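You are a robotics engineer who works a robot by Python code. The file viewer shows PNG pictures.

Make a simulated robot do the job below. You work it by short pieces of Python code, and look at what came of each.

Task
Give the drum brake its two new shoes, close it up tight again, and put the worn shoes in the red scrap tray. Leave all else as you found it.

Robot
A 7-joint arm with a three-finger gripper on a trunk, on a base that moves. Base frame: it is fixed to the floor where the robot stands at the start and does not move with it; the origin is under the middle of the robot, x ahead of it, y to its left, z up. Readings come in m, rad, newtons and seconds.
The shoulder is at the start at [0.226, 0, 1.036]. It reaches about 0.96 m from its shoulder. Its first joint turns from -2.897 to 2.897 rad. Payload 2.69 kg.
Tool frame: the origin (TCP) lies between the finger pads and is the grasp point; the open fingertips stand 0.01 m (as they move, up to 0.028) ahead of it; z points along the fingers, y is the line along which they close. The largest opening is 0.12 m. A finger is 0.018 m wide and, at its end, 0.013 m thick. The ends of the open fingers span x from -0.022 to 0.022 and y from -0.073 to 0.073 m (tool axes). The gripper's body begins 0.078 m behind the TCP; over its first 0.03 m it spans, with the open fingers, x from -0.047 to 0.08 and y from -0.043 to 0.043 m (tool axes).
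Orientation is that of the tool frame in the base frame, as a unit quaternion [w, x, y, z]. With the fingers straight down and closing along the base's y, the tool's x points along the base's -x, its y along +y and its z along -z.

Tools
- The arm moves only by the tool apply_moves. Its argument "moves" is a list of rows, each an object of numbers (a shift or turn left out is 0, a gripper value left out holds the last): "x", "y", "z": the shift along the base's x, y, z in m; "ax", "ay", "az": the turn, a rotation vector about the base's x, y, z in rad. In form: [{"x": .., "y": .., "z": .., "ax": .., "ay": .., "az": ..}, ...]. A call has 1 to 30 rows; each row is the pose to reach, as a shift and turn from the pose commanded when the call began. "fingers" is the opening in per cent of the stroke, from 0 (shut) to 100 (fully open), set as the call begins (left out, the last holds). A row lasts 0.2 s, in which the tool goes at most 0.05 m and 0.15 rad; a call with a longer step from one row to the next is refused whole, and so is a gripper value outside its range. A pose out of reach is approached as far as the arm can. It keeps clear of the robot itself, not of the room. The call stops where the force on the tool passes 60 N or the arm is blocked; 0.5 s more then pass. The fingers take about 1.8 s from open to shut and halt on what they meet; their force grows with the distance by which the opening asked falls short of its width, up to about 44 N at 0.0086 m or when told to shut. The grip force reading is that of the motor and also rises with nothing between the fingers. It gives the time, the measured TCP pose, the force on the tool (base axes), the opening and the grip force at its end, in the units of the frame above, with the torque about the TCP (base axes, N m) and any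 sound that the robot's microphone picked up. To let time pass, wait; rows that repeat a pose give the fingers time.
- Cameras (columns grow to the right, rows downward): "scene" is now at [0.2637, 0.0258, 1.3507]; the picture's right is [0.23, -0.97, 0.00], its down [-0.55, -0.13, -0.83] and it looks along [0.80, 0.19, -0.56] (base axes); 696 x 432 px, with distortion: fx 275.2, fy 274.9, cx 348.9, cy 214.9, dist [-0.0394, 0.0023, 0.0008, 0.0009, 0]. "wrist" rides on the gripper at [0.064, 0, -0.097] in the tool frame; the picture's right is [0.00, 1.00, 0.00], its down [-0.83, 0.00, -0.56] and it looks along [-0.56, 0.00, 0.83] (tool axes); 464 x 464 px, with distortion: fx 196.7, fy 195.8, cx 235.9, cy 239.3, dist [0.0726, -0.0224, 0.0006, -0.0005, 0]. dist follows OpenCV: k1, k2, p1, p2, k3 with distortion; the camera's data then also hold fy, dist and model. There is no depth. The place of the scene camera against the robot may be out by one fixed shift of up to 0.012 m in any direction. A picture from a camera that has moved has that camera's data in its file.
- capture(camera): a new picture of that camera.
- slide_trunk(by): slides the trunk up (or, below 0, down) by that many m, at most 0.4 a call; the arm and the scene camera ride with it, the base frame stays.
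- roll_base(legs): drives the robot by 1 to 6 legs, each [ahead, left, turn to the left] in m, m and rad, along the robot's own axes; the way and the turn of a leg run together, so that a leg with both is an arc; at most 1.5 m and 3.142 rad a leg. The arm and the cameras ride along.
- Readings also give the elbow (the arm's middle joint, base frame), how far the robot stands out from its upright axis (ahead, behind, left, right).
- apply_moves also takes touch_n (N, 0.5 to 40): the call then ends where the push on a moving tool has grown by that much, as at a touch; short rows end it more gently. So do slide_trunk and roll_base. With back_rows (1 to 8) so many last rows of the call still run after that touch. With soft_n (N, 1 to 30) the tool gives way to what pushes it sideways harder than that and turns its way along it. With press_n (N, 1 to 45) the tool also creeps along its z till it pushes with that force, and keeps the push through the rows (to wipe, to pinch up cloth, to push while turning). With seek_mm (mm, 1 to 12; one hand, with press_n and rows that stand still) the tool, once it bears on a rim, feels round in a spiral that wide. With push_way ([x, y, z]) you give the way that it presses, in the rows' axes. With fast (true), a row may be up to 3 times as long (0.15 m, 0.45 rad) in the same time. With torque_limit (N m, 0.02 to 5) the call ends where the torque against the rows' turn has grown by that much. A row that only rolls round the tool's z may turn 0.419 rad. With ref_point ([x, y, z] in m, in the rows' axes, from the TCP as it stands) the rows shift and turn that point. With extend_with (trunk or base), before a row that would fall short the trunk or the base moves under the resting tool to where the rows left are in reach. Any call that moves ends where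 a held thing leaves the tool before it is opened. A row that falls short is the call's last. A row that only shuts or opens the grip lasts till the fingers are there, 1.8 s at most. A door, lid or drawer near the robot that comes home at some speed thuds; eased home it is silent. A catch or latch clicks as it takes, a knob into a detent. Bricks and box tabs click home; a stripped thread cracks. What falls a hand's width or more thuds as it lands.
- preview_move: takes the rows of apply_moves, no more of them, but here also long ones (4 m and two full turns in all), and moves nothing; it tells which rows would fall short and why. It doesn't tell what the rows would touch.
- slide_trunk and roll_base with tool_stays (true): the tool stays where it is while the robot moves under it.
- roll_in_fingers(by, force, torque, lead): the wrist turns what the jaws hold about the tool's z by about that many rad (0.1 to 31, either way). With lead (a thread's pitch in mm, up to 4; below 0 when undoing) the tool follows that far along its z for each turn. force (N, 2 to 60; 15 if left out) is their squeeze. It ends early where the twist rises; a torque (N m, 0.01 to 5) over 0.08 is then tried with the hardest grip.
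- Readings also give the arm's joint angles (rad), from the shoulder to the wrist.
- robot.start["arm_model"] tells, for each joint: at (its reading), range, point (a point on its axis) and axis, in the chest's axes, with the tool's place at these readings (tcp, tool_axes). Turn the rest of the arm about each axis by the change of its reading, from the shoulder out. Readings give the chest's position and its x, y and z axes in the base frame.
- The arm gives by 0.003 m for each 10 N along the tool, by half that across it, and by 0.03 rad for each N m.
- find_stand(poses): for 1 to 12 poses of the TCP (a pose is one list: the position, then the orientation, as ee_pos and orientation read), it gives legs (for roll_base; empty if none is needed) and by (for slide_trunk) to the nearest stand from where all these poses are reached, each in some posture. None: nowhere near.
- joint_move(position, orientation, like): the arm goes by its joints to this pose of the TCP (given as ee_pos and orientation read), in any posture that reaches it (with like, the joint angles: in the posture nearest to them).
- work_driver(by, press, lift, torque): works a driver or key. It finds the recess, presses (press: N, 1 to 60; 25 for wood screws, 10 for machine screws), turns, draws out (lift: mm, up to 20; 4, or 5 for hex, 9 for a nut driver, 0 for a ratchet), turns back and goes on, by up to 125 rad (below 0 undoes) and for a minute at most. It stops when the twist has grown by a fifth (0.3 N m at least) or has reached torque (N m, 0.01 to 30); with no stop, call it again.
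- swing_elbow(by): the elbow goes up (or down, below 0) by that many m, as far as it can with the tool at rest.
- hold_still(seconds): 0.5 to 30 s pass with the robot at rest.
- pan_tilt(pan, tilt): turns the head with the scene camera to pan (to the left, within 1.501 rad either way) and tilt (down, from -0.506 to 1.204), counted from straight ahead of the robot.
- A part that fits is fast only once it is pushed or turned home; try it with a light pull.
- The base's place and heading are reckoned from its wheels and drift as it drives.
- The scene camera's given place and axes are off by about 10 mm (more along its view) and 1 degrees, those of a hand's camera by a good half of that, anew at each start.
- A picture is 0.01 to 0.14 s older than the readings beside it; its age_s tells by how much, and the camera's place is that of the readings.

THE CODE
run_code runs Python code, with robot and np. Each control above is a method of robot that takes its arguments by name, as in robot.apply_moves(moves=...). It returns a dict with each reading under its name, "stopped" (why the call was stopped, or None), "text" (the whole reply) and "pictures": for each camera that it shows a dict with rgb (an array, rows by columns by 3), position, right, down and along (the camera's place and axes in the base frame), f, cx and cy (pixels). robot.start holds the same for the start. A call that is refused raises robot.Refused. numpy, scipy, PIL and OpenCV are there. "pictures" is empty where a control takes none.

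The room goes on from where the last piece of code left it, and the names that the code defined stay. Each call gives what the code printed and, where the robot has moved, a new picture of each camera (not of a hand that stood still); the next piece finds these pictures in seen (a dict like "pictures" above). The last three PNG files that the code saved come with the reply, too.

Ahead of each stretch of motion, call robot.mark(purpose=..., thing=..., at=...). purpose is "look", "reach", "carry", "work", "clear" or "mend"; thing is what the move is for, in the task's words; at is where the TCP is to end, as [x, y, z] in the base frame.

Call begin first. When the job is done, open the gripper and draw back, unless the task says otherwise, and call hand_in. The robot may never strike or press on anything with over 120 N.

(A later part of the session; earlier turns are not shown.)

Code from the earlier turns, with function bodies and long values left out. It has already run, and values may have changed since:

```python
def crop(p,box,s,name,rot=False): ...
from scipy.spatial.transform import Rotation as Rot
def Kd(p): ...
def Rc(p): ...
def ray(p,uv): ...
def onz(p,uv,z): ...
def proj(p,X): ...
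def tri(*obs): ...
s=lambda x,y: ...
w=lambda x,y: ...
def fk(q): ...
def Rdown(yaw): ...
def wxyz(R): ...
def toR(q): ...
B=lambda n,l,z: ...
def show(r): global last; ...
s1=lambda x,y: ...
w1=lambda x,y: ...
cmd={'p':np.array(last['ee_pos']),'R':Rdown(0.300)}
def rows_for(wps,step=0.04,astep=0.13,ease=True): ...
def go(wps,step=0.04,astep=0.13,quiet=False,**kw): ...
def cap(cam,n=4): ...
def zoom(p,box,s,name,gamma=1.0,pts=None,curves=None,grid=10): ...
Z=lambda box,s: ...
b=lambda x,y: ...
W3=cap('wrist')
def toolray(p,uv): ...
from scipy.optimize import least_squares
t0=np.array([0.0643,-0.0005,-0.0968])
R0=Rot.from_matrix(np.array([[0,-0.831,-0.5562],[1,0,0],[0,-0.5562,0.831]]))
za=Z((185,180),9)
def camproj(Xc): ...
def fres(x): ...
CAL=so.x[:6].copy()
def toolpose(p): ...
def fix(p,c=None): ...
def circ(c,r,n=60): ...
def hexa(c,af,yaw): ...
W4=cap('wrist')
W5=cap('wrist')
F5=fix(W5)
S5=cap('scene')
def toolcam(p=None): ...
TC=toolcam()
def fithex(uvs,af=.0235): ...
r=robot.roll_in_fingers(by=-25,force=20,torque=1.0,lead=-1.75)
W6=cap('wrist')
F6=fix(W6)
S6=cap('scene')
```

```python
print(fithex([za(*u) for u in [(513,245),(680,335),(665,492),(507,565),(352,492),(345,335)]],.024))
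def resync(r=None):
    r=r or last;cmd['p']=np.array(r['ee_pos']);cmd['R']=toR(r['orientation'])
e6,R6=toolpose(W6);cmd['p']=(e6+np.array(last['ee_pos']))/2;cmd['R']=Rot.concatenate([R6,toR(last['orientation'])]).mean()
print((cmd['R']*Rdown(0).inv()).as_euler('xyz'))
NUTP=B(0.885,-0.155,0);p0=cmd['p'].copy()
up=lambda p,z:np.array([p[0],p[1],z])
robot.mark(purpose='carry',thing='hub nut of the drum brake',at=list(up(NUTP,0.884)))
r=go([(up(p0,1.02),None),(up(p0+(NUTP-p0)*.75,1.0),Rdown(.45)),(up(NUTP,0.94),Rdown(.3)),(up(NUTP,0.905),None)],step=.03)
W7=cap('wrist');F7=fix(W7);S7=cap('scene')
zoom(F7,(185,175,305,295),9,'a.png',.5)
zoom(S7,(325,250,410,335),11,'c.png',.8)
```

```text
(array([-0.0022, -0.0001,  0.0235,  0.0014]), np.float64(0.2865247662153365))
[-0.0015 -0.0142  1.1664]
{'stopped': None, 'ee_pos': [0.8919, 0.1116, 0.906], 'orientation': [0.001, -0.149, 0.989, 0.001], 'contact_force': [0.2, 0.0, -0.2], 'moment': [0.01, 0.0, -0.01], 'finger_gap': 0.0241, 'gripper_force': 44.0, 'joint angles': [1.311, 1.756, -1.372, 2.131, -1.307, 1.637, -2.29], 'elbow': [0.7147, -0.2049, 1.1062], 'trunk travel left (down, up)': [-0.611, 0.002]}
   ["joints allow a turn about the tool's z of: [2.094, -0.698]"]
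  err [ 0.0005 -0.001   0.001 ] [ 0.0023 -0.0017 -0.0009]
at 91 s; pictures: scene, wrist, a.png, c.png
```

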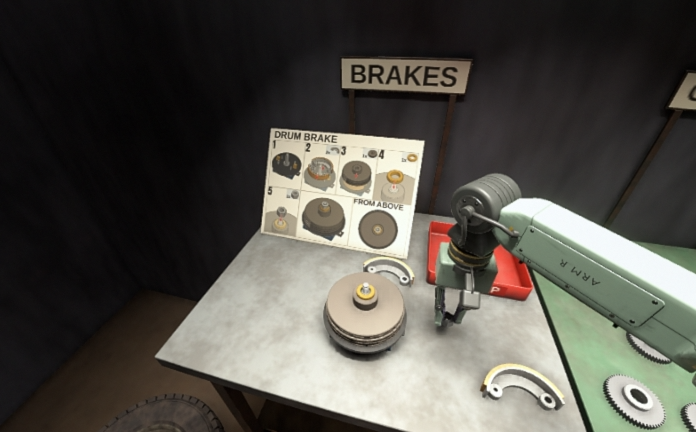

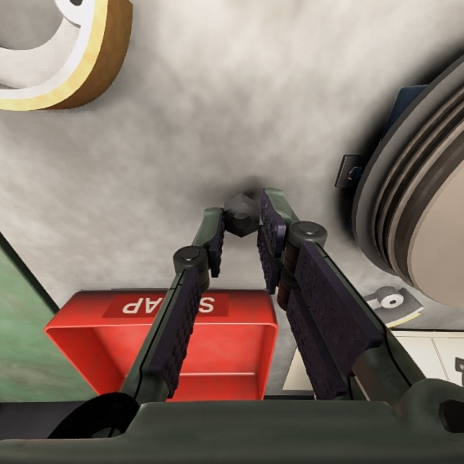

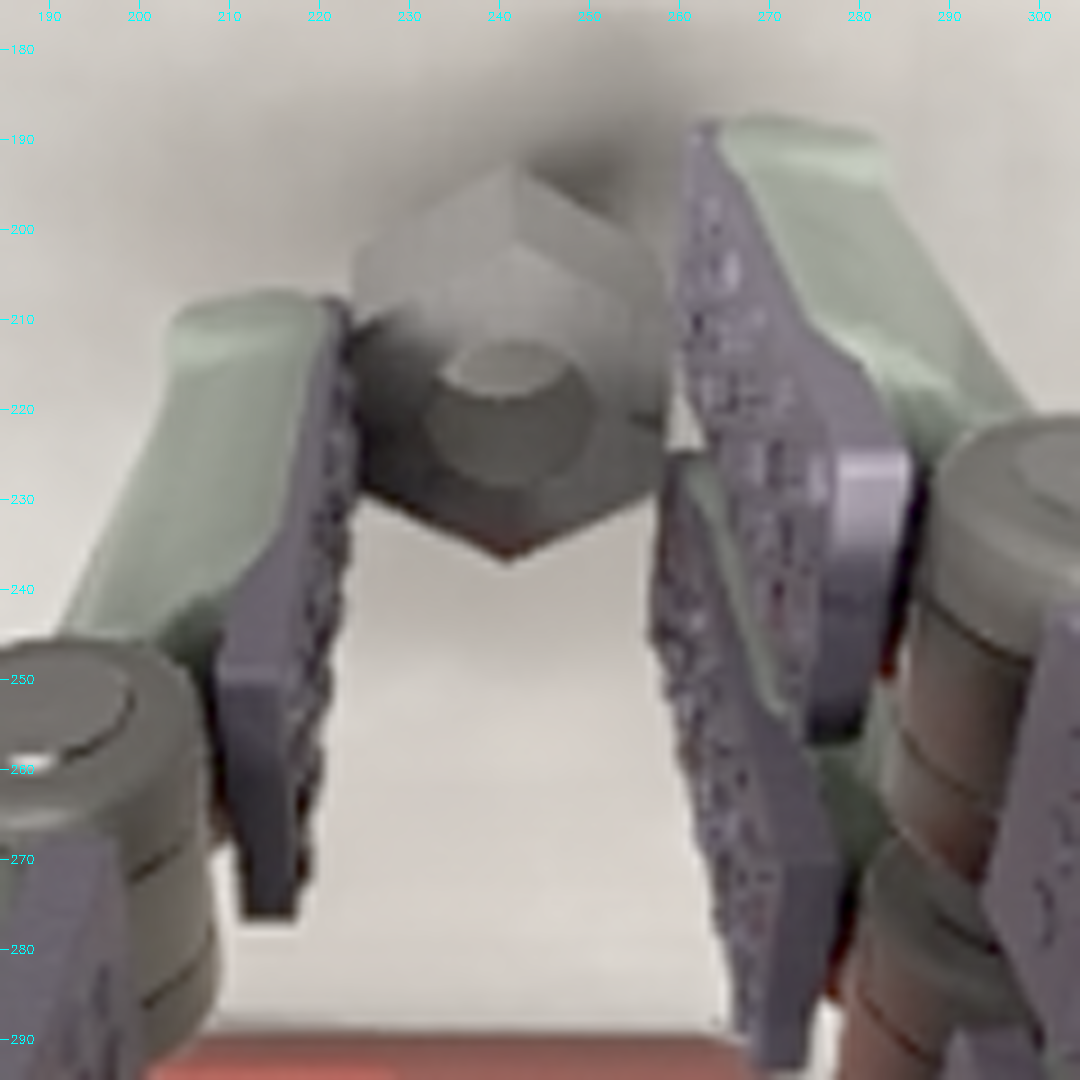

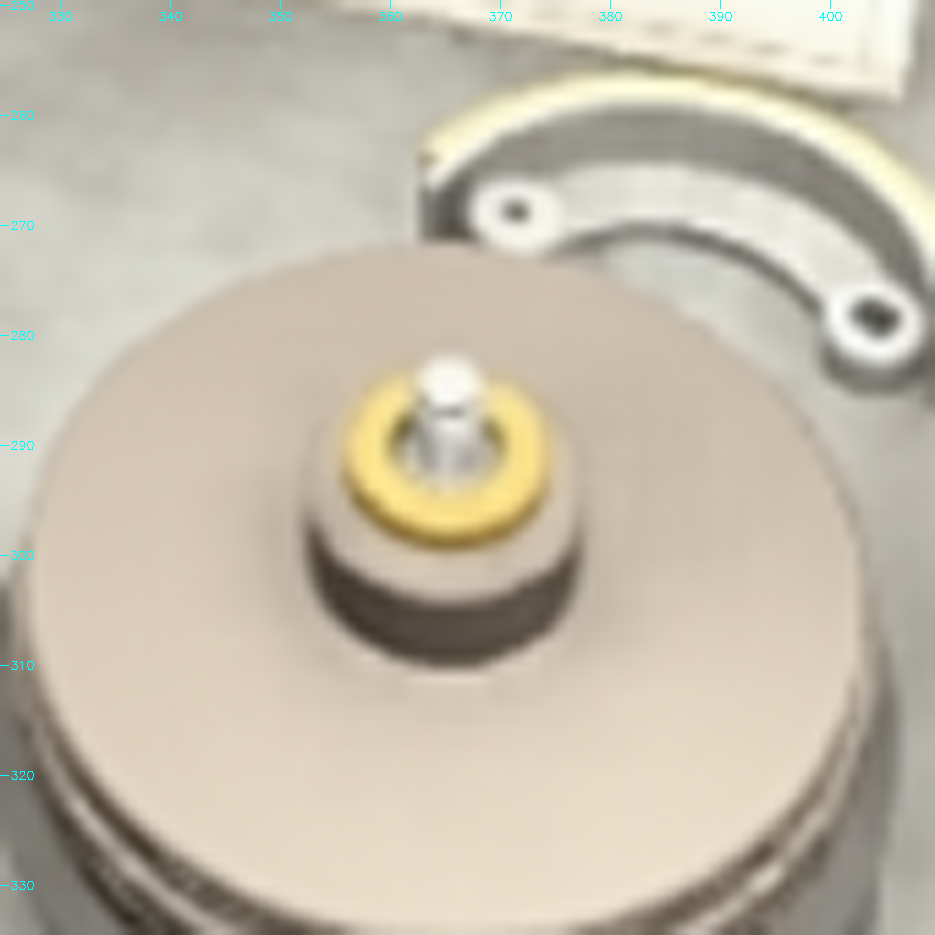

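```python
def down(dz,step=.003,**kw):
    n=int(np.ceil(abs(dz)/step));p=cmd['p'].copy()
    r=robot.apply_moves(moves=[{'z':-dz*(i+1)/n} for i in range(n)],**kw)
    if r['stopped'] is None: cmd['p']=p-[0,0,dz]
    else: cmd['p']=np.array([p[0],p[1],r['ee_pos'][2]])
    show(r);return r
def grip(f,**kw):
    r=robot.apply_moves(moves=[{}],fingers=f,**kw);show(r);return r
r=down(0.032,touch_n=3)
zoom(S7,(262,124,428,262),7,'b.png',grid=0)
W8=cap('wrist');zoom(W8,(185,175,305,295),9,'a.png',.5);print(toolpose(W8)[0])
```

```text
{'stopped': "stopped in row 11: the force on the tool changed by as much as was asked; the commanded pose now lies on the row's line, as far along as the tool got", 'ee_pos': [0.8922, 0.1116, 0.8785], 'orientation': [0.001, -0.15, 0.989, 0.001], 'contact_force': [0.6, 0.0, 0.2], 'moment': [-0.01, 0.0, 0.02], 'finger_gap': 0.0241, 'gripper_force': 44.1, 'joint angles': [1.311, 1.724, -1.426, 2.152, -1.365, 1.604, -2.281], 'elbow': [0.7166, -0.2051, 1.0934], 'trunk travel left (down, up)': [-0.611, 0.002]}
   ["joints allow a turn about the tool's z of: [2.967, -0.698]", "stopped in row 11: the force on the tool changed by as much as was asked; the commanded pose now lies on the row's line, as far along as the tool got"]
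[0.8915 0.1133 0.8785]
at 94 s; pictures: scene, wrist, b.png, a.png
```

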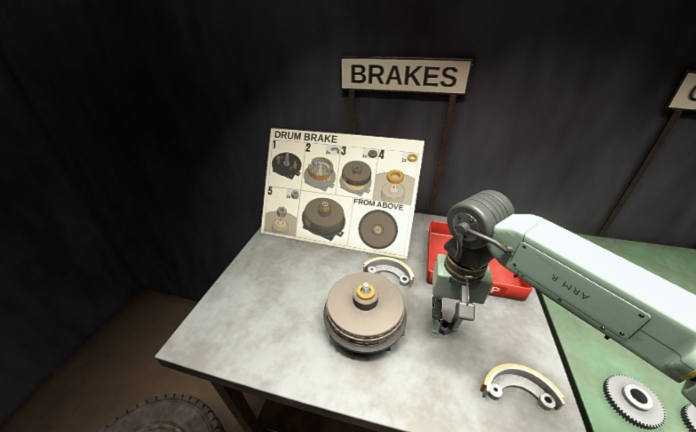

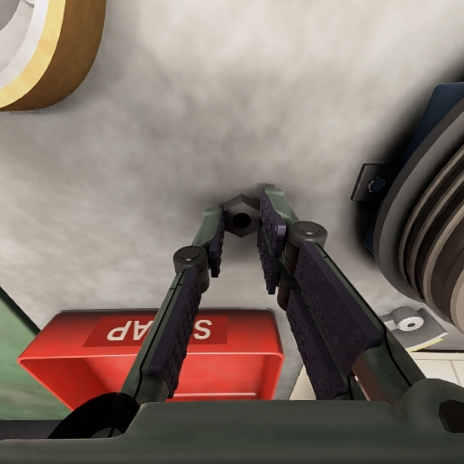

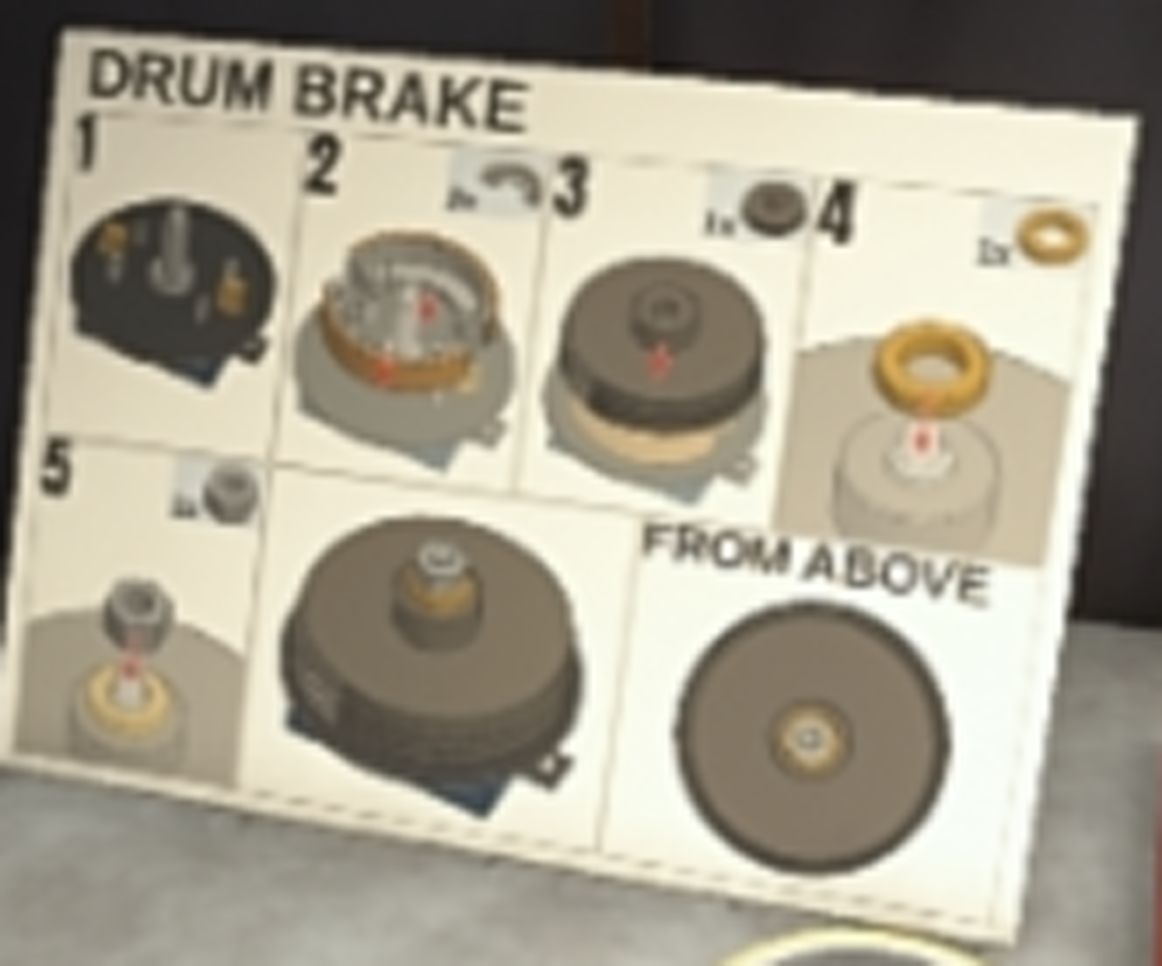

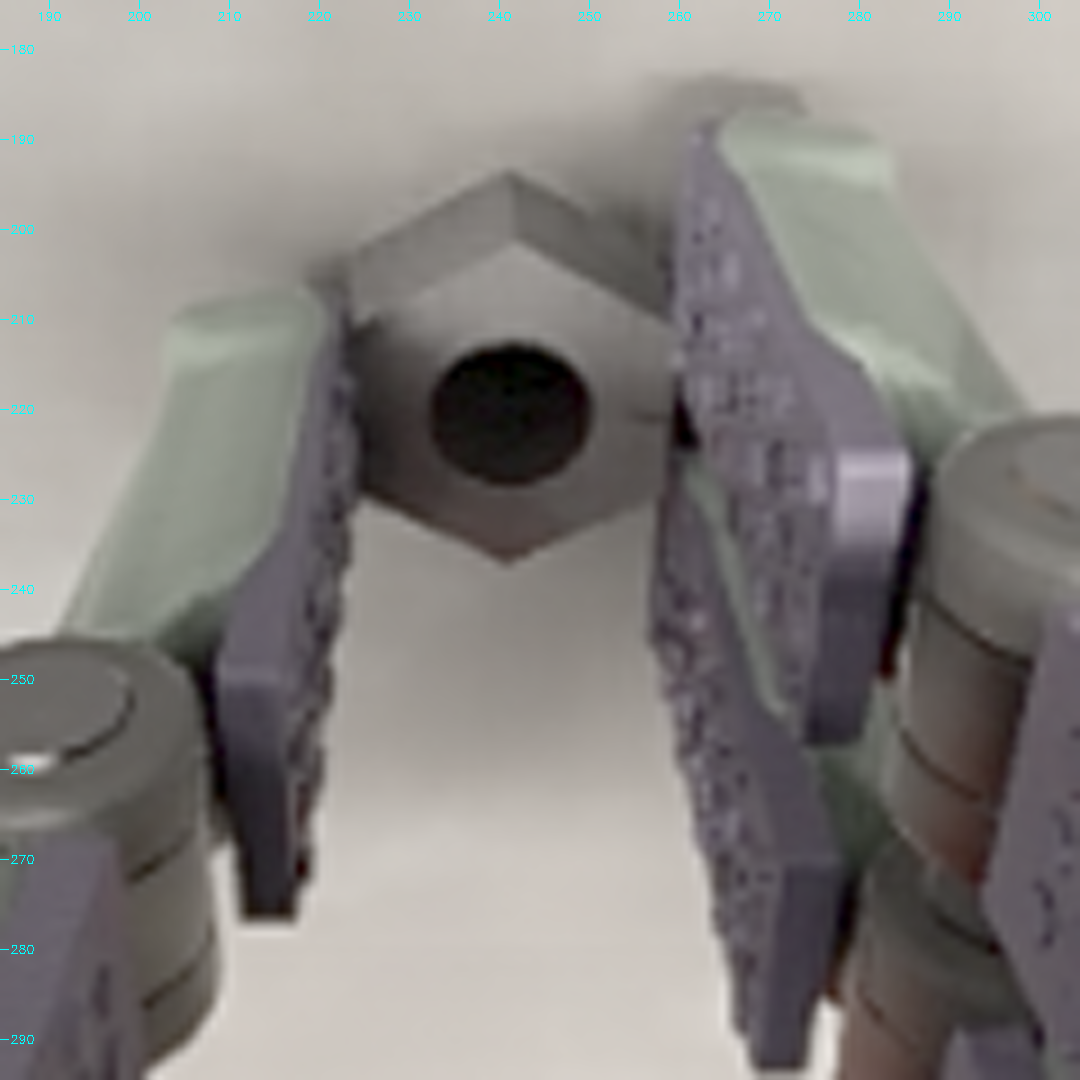

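```python
NUTG=cmd['p'].copy();C=np.array([0.8238,0.2559,0])
robot.mark(purpose='clear',thing='hub nut of the drum brake',at=list(up(NUTG,0.93)))
grip(33)
robot.mark(purpose='reach',thing='washer of the drum brake',at=list(up(C,0.962)))
r=go([(up(NUTG,0.96),None),(up(NUTG+(C-NUTG)*.4,1.005),None),(up(C,1.008),None),(up(C,0.975),None)],step=.03)
W9=cap('wrist');F9=fix(W9);print(toolpose(W9)[0])
cs=[circ(up(C,.955),.005),circ(up(C,.939),.016),circ(up(C,.932),.023),circ(up(C,.912),.023)]
zoom(F9,(185,165,305,285),9,'a.png',.6,curves=[proj(F9,c) for c in cs])
```

```text
{'stopped': None, 'ee_pos': [0.8922, 0.1116, 0.8785], 'orientation': [0.001, -0.15, 0.989, 0.001], 'contact_force': [0.9, 0.1, 0.1], 'moment': [-0.03, 0.0, 0.01], 'finger_gap': 0.039, 'gripper_force': 0.1, 'joint angles': [1.311, 1.724, -1.426, 2.152, -1.363, 1.604, -2.281], 'elbow': [0.7195, -0.204, 1.0934], 'trunk travel left (down, up)': [-0.611, 0.002]}
   ['mean force: [0.08, 0.38, -0.02]', "joints allow a turn about the tool's z of: [2.967, -0.698]"]
{'stopped': None, 'ee_pos': [0.8236, 0.2552, 0.9765], 'orientation': [0.001, -0.15, 0.989, 0.001], 'contact_force': [0.6, -0.3, 0.9], 'moment': [0.01, -0.03, 0.0], 'finger_gap': 0.039, 'gripper_force': 0.1, 'joint angles': [0.958, 1.904, -1.237, 2.126, -1.114, 1.658, -1.892], 'elbow': [0.7853, -0.1014, 1.1623], 'trunk travel left (down, up)': [-0.611, 0.002]}
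   ["joints allow a turn about the tool's z of: [4.887, -1.222]"]
  err [-0.0002 -0.0007  0.0015] [ 0.0023 -0.0017  0.001 ]
[0.8234 0.2559 0.9761]
at 97 s; pictures: scene, wrist, a.png
```

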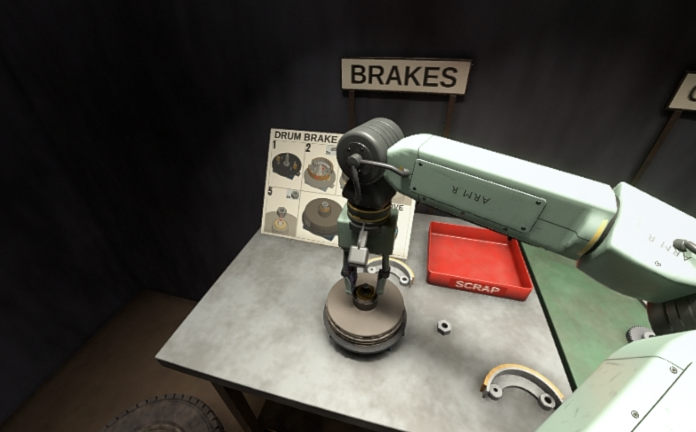

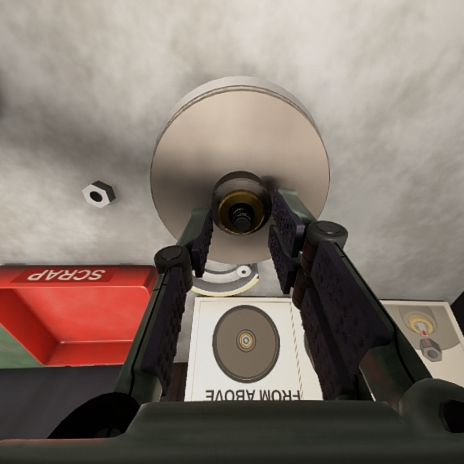

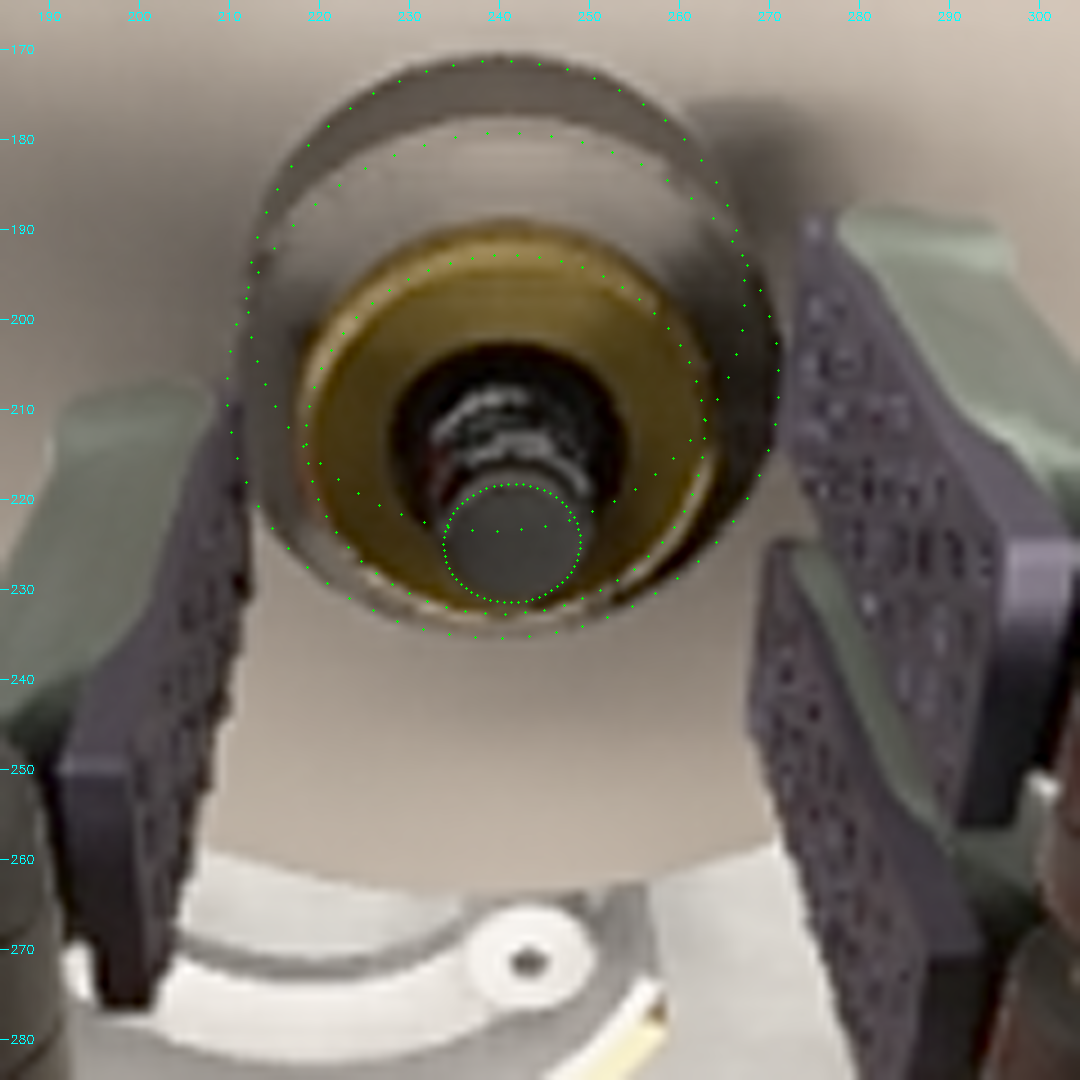

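```python
cmd['p'][2]+=0.001
r=down(0.022,step=.0025,touch_n=3)
W10=cap('wrist');zoom(W10,(185,175,305,295),9,'a.png',.5);print(toolpose(W10)[0])
```

```text
{'stopped': "stopped in row 8: the force on the tool changed by as much as was asked; the commanded pose now lies on the row's line, as far along as the tool got", 'ee_pos': [0.8236, 0.2552, 0.9602], 'orientation': [0.001, -0.15, 0.989, 0.0], 'contact_force': [-0.5, -0.1, 0.4], 'moment': [-0.01, 0.03, -0.03], 'finger_gap': 0.039, 'gripper_force': 0.0, 'joint angles': [0.958, 1.887, -1.269, 2.149, -1.143, 1.637, -1.885], 'elbow': [0.7849, -0.1007, 1.1572], 'trunk travel left (down, up)': [-0.612, 0.001]}
   ["joints allow a turn about the tool's z of: [4.887, -1.222]", "stopped in row 8: the force on the tool changed by as much as was asked; the commanded pose now lies on the row's line, as far along as the tool got"]
[0.8239 0.2551 0.9589]
at 100 s; pictures: scene, wrist, a.png
```

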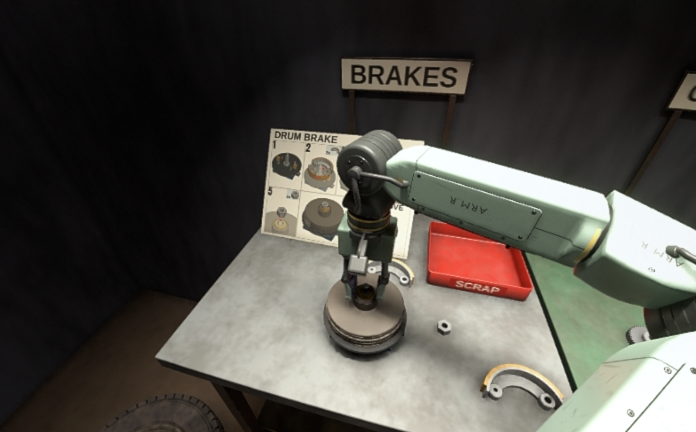

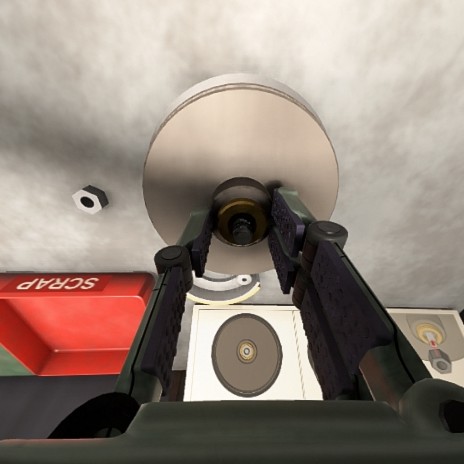

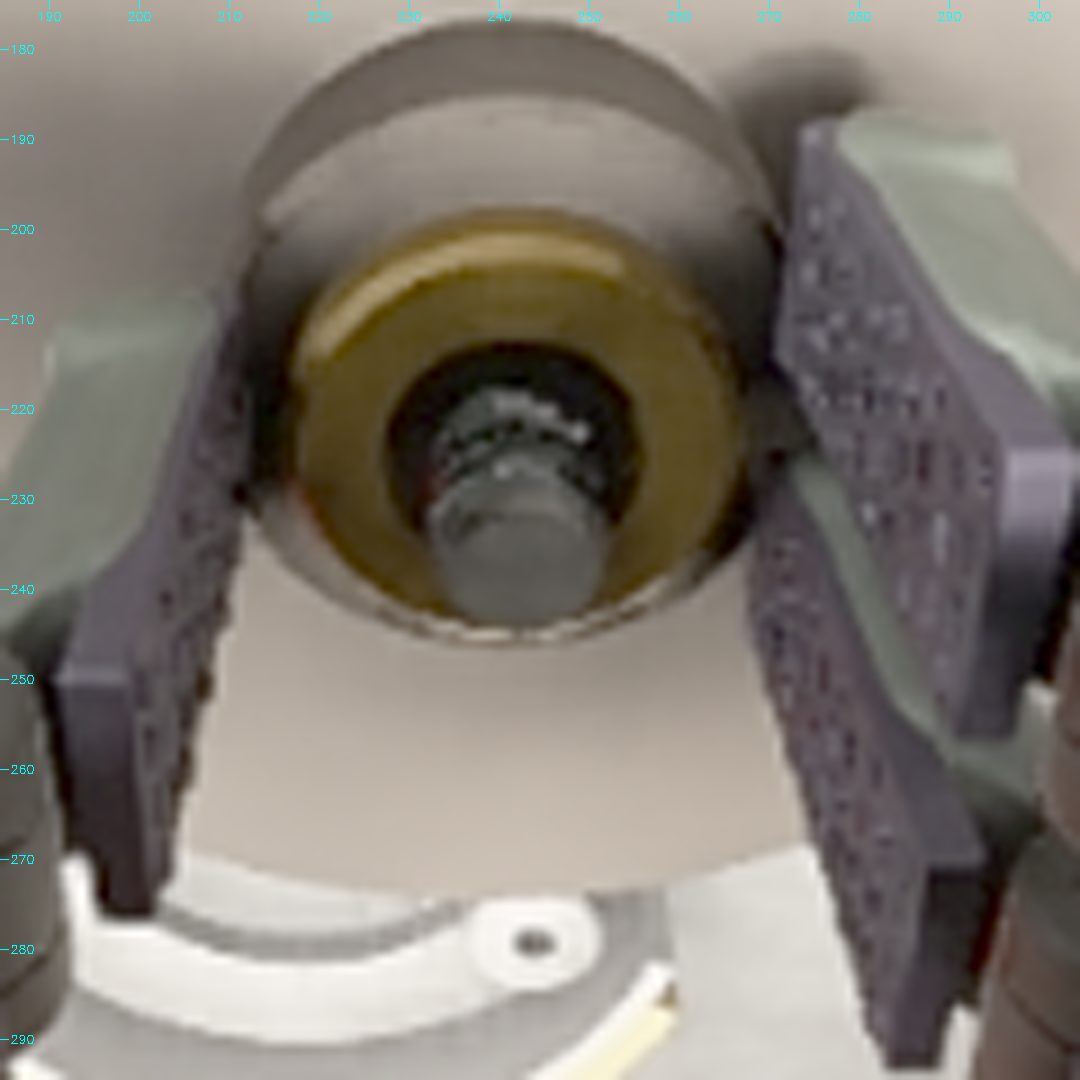

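```python
cmd['p'][2]=0.9596
r=robot.apply_moves(moves=[{'z':.0008}]*4,fingers=22);cmd['p'][2]+=.0008;show(r)
WASHG=cmd['p'].copy()
W11=cap('wrist');zoom(W11,(185,175,305,295),9,'a.png',.5)
```

```text
{'stopped': None, 'ee_pos': [0.8231, 0.2562, 0.9607], 'orientation': [0.001, -0.15, 0.989, 0.0], 'contact_force': [0.2, 0.3, -0.1], 'moment': [-0.02, 0.02, -0.01], 'finger_gap': 0.0332, 'gripper_force': 25.7, 'joint angles': [0.958, 1.887, -1.267, 2.147, -1.141, 1.639, -1.885], 'elbow': [0.7849, -0.1007, 1.1572], 'trunk travel left (down, up)': [-0.612, 0.001]}
   ['mean force: [-0.28, 0.03, -0.16]', "joints allow a turn about the tool's z of: [4.887, -1.222]"]
at 101 s; pictures: scene, wrist, a.png
```

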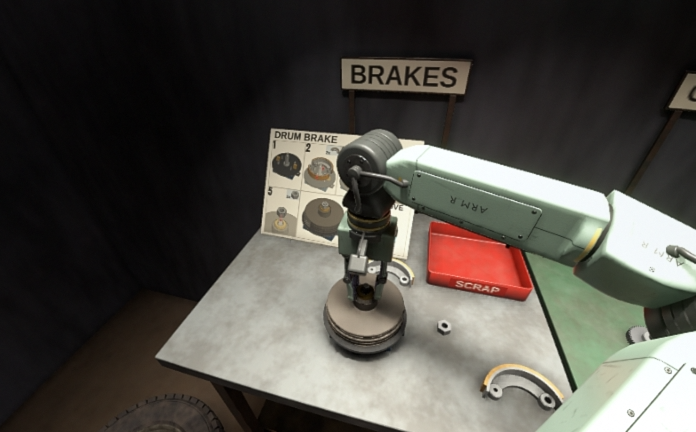

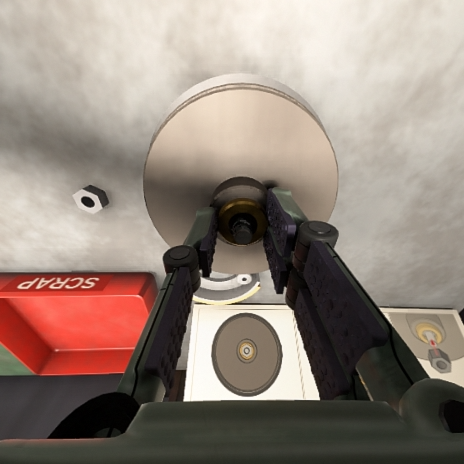

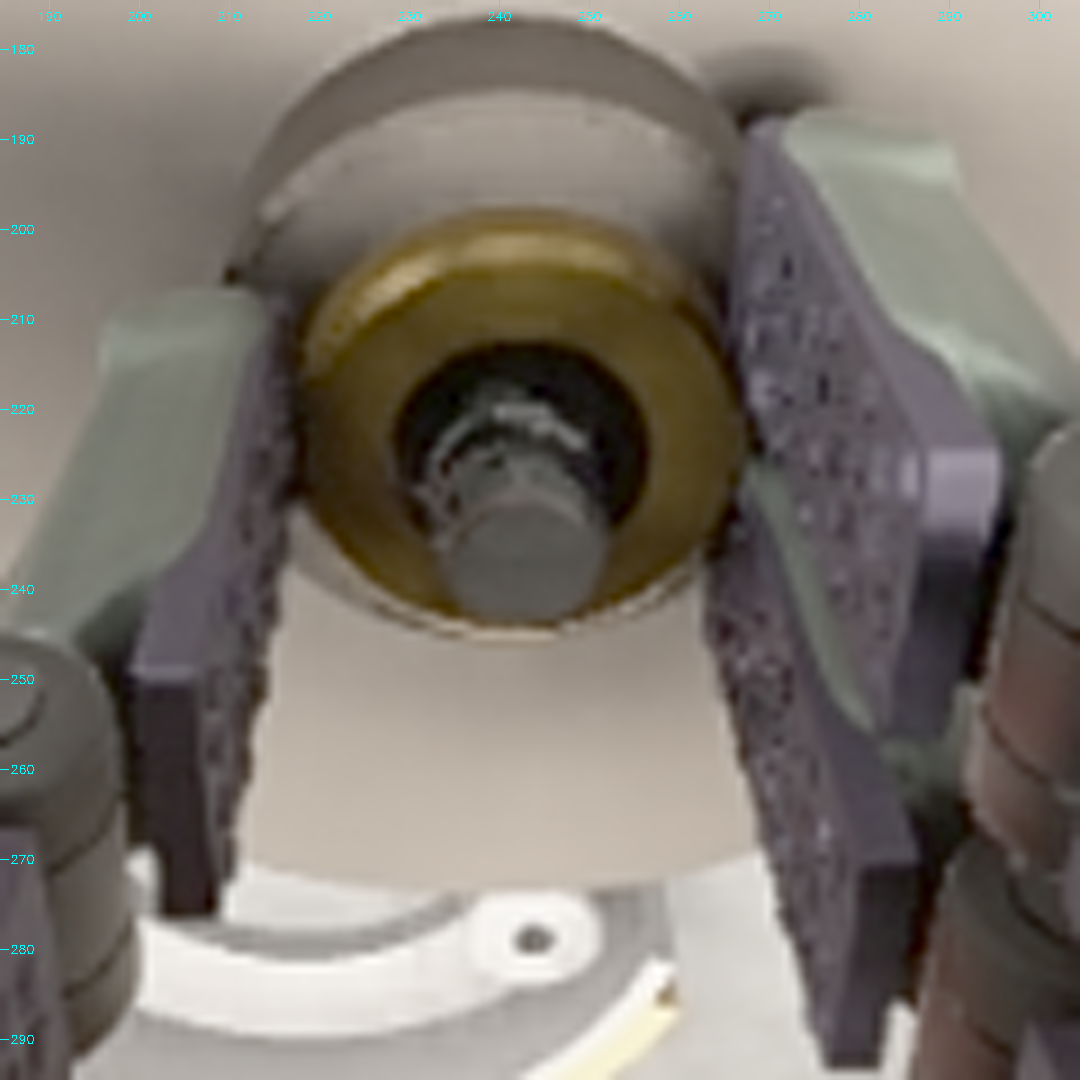

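```python
WASHP=B(0.815,-0.15,0)
robot.mark(purpose='carry',thing='washer of the drum brake',at=list(up(WASHP,0.869)))
r=go([(up(C,1.008),None),(up(C+(WASHP-C)*.75,0.99),None),(up(WASHP,0.93),None),(up(WASHP,0.880),None)],step=.03)
r=down(0.016,step=.002,touch_n=3)
W12=cap('wrist');zoom(W12,(185,175,305,295),9,'a.png',.7);print(toolpose(W12)[0])
```

```text
{'stopped': None, 'ee_pos': [0.8217, 0.0979, 0.8794], 'orientation': [0.001, -0.15, 0.989, 0.0], 'contact_force': [-0.2, -0.2, 0.7], 'moment': [-0.03, 0.01, 0.01], 'finger_gap': 0.0332, 'gripper_force': 25.9, 'joint angles': [1.445, 1.691, -1.358, 2.372, -1.335, 1.628, -2.19], 'elbow': [0.6762, -0.23, 1.0848], 'trunk travel left (down, up)': [-0.612, 0.001]}
   ["joints allow a turn about the tool's z of: [2.269, -0.873]"]
  err [-0.0013  0.0012 -0.0006] [ 0.0003 -0.002   0.001 ]
{'stopped': "stopped in row 8: the force on the tool changed by as much as was asked; the commanded pose now lies on the row's line, as far along as the tool got", 'ee_pos': [0.8241, 0.0965, 0.8692], 'orientation': [0.001, -0.15, 0.989, 0.0], 'contact_force': [0.3, 0.1, -0.1], 'moment': [-0.01, -0.02, 0.02], 'finger_gap': 0.0332, 'gripper_force': 25.3, 'joint angles': [1.449, 1.677, -1.389, 2.377, -1.367, 1.618, -2.194], 'elbow': [0.6759, -0.2339, 1.0813], 'trunk travel left (down, up)': [-0.612, 0.001]}
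   ["joints allow a turn about the tool's z of: [2.618, -0.873]", "stopped in row 8: the force on the tool changed by as much as was asked; the commanded pose now lies on the row's line, as far along as the tool got"]
[0.8237 0.0954 0.8691]
at 106 s; pictures: scene, wrist, a.png
```

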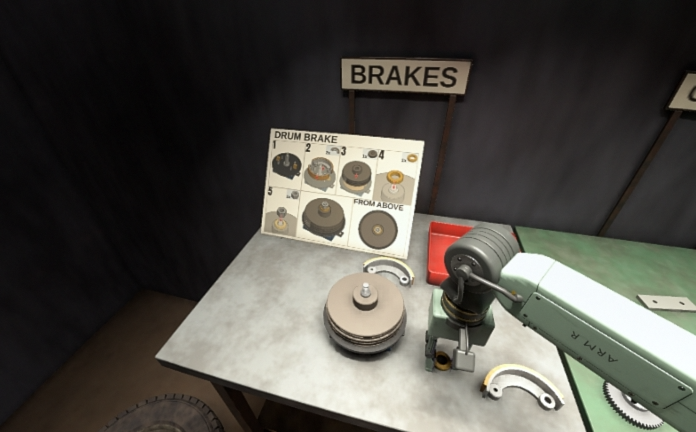

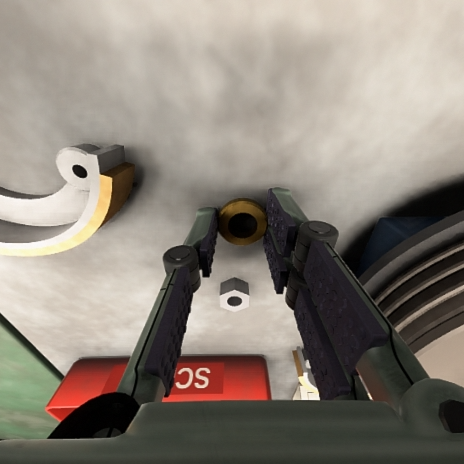

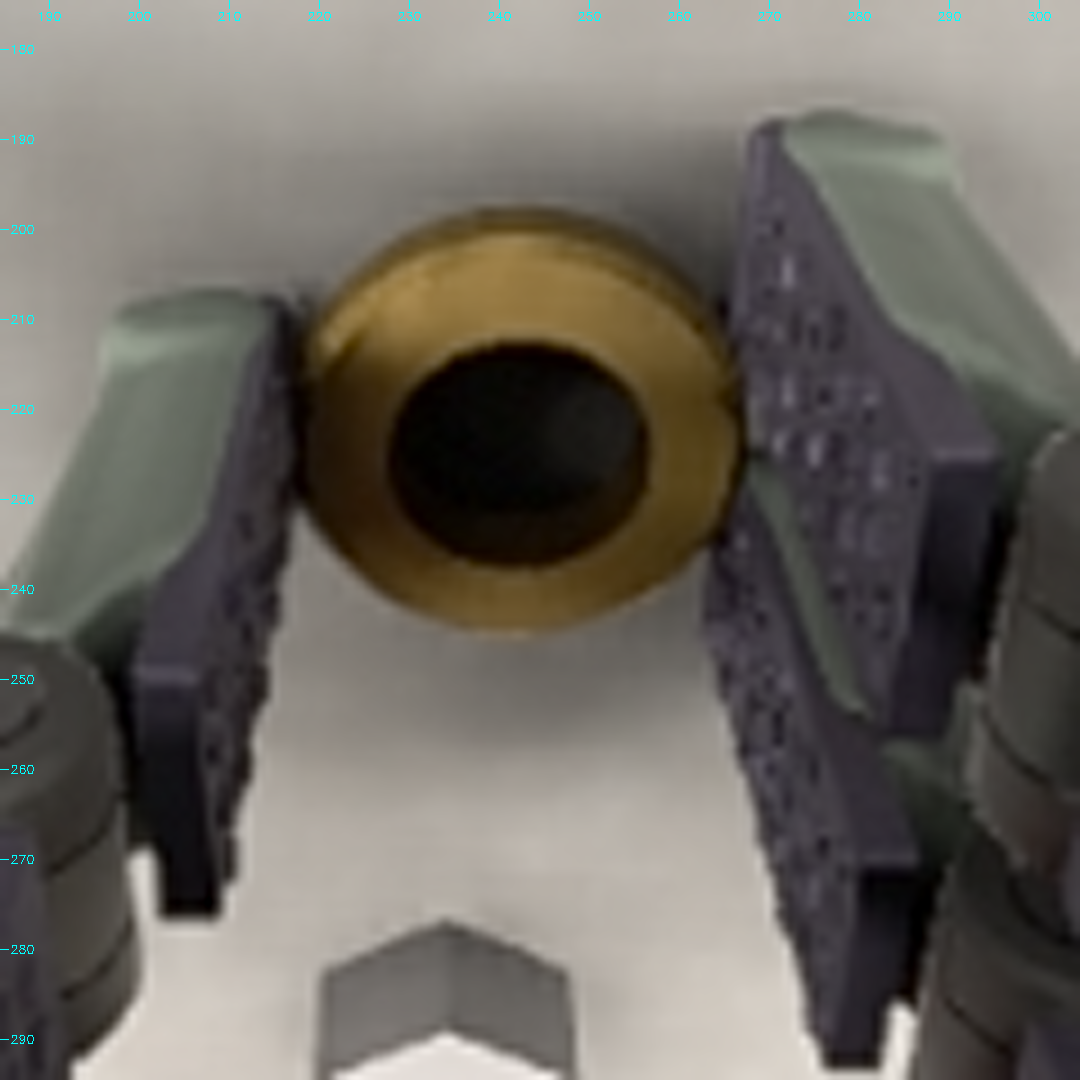

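```python
WASHT=cmd['p'].copy()
robot.mark(purpose='clear',thing='washer of the drum brake',at=list(up(WASHT,0.93)))
grip(35)
robot.mark(purpose='reach',thing='brake drum',at=list(up(C,0.942)))
r=go([(up(WASHT,0.96),None),(up(WASHT+(C-WASHT)*.4,1.005),None),(up(C,1.006),None),(up(C,0.968),None)],step=.03,fingers=50)
W13=cap('wrist');print(toolpose(W13)[0])
r=down(0.026,step=.005,touch_n=4)
W14=cap('wrist');zoom(W14,(180,165,310,295),8,'a.png',.6);print(toolpose(W14)[0])
```

```text
{'stopped': None, 'ee_pos': [0.8245, 0.0968, 0.8692], 'orientation': [0.001, -0.15, 0.989, 0.0], 'contact_force': [-0.7, 0.1, -0.3], 'moment': [0.01, -0.02, -0.01], 'finger_gap': 0.0421, 'gripper_force': 0.1, 'joint angles': [1.447, 1.677, -1.389, 2.377, -1.367, 1.618, -2.194], 'elbow': [0.6763, -0.2317, 1.0773], 'trunk travel left (down, up)': [-0.612, 0.001]}
   ['mean force: [0.14, -0.02, 0.19]', "joints allow a turn about the tool's z of: [2.618, -0.873]"]
{'stopped': None, 'ee_pos': [0.8254, 0.2561, 0.9664], 'orientation': [0.001, -0.149, 0.989, 0.0], 'contact_force': [0.2, -0.2, -0.1], 'moment': [0.01, -0.01, -0.01], 'finger_gap': 0.06, 'gripper_force': 0.1, 'joint angles': [0.956, 1.892, -1.258, 2.138, -1.134, 1.648, -1.887], 'elbow': [0.7851, -0.1015, 1.1608], 'trunk travel left (down, up)': [-0.612, 0.001]}
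   ["joints allow a turn about the tool's z of: [4.887, -1.222]"]
  err [ 0.0016  0.0002 -0.0016] [ 0.0003 -0.002  -0.0009]
[0.8241 0.2565 0.9661]
{'stopped': None, 'ee_pos': [0.825, 0.2569, 0.94], 'orientation': [0.0, -0.149, 0.989, 0.0], 'contact_force': [0.1, 1.3, -0.2], 'moment': [-0.03, -0.02, -0.02], 'finger_gap': 0.06, 'gripper_force': 0.0, 'joint angles': [0.955, 1.864, -1.309, 2.169, -1.183, 1.613, -1.874], 'elbow': [0.7918, -0.1052, 1.1481], 'trunk travel left (down, up)': [-0.612, 0.001]}
   ["joints allow a turn about the tool's z of: [4.887, -1.222]"]
[0.8238 0.2552 0.9402]
at 111 s; pictures: scene, wrist, a.png
```

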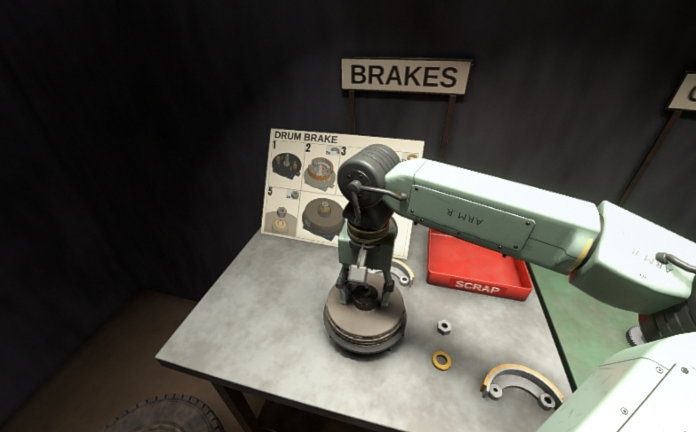

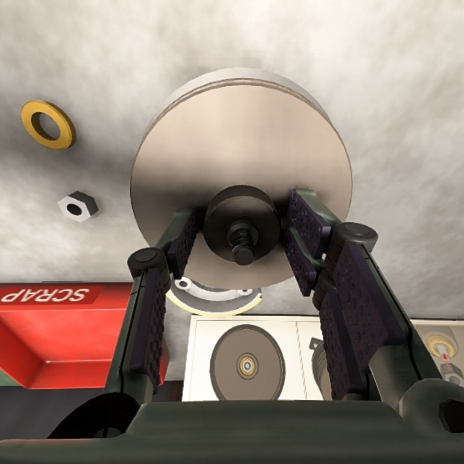

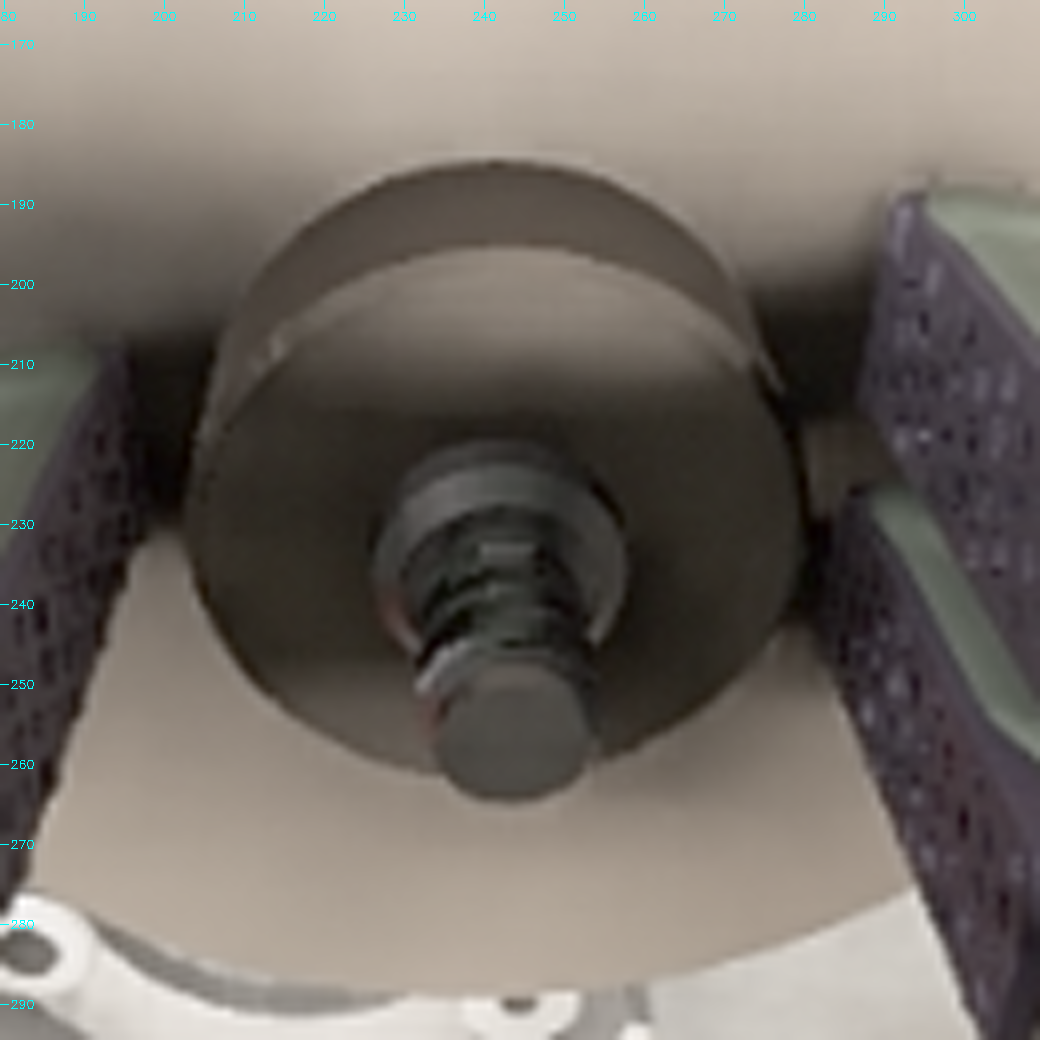

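```python
cmd['p'][2]-=0.0018
r=grip(0)
DRUMG=cmd['p'].copy()
W15=cap('wrist');zoom(W15,(180,165,310,295),8,'a.png',.6);print(toolpose(W15)[0])
S15=cap('scene')
```

```text
{'stopped': None, 'ee_pos': [0.8252, 0.256, 0.9414], 'orientation': [0.001, -0.149, 0.989, -0.002], 'contact_force': [1.4, -1.5, 0.8], 'moment': [0.0, 0.04, 0.04], 'finger_gap': 0.0467, 'gripper_force': 43.2, 'joint angles': [0.955, 1.864, -1.309, 2.171, -1.183, 1.614, -1.874], 'elbow': [0.7918, -0.1052, 1.1481], 'trunk travel left (down, up)': [-0.612, 0.001]}
   ['mean force: [0.86, -1.13, -0.02]', "joints allow a turn about the tool's z of: [4.887, -1.222]"]
[0.824  0.2546 0.94  ]
at 112 s; pictures: scene, wrist, a.png
```

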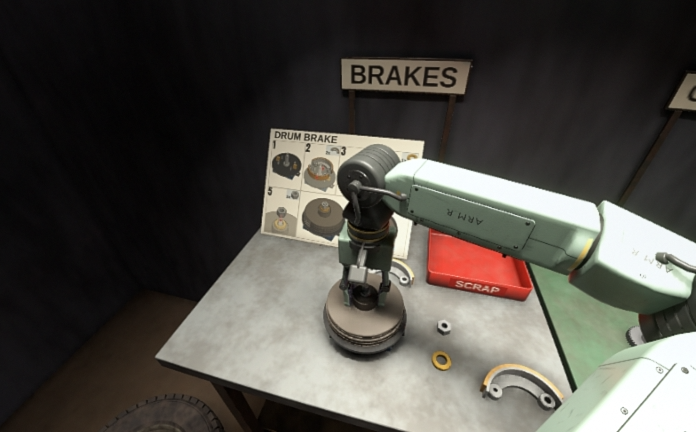

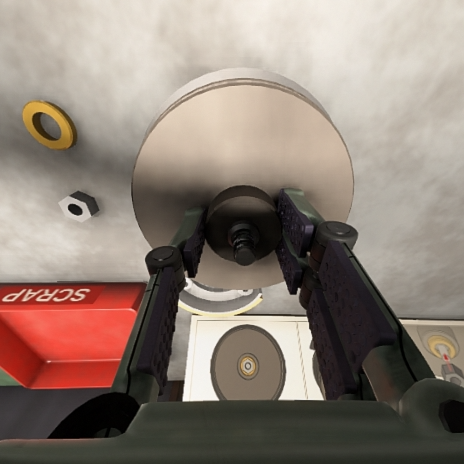

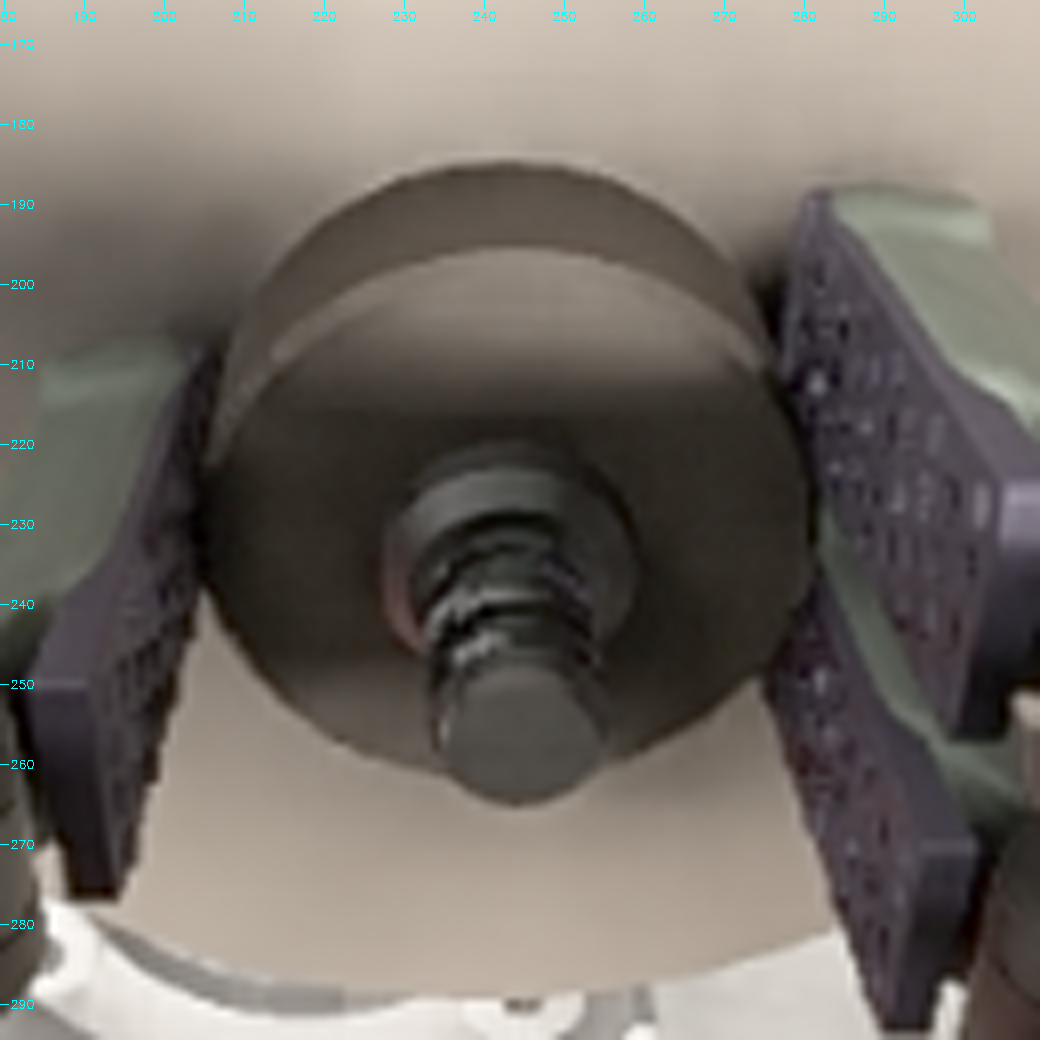

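```python
robot.mark(purpose='carry',thing='brake drum',at=list(up(C,1.05)))
r=go([(up(C+[.0002,-.0005,0],0.95),None),(up(C+[.0002,-.0005,0],1.05),None)],step=.01,touch_n=22)
W16=cap('wrist');S16=cap('scene');zoom(S16,(310,215,425,370),7,'c.png',.7)
```

```text
{'stopped': None, 'ee_pos': [0.8256, 0.2555, 1.0507], 'orientation': [0.0, -0.149, 0.989, -0.002], 'contact_force': [-0.2, 0.3, -13.8], 'moment': [-0.02, -0.02, -0.01], 'finger_gap': 0.0467, 'gripper_force': 43.0, 'joint angles': [0.946, 1.984, -1.112, 1.998, -0.995, 1.777, -1.927], 'elbow': [0.775, -0.0932, 1.1942], 'trunk travel left (down, up)': [-0.612, 0.001]}
   ["joints allow a turn about the tool's z of: [5.061, -1.222]"]
  err [0.0016 0.0001 0.0007] [-0.004  -0.0006 -0.0009]
at 117 s; pictures: scene, wrist, c.png
```

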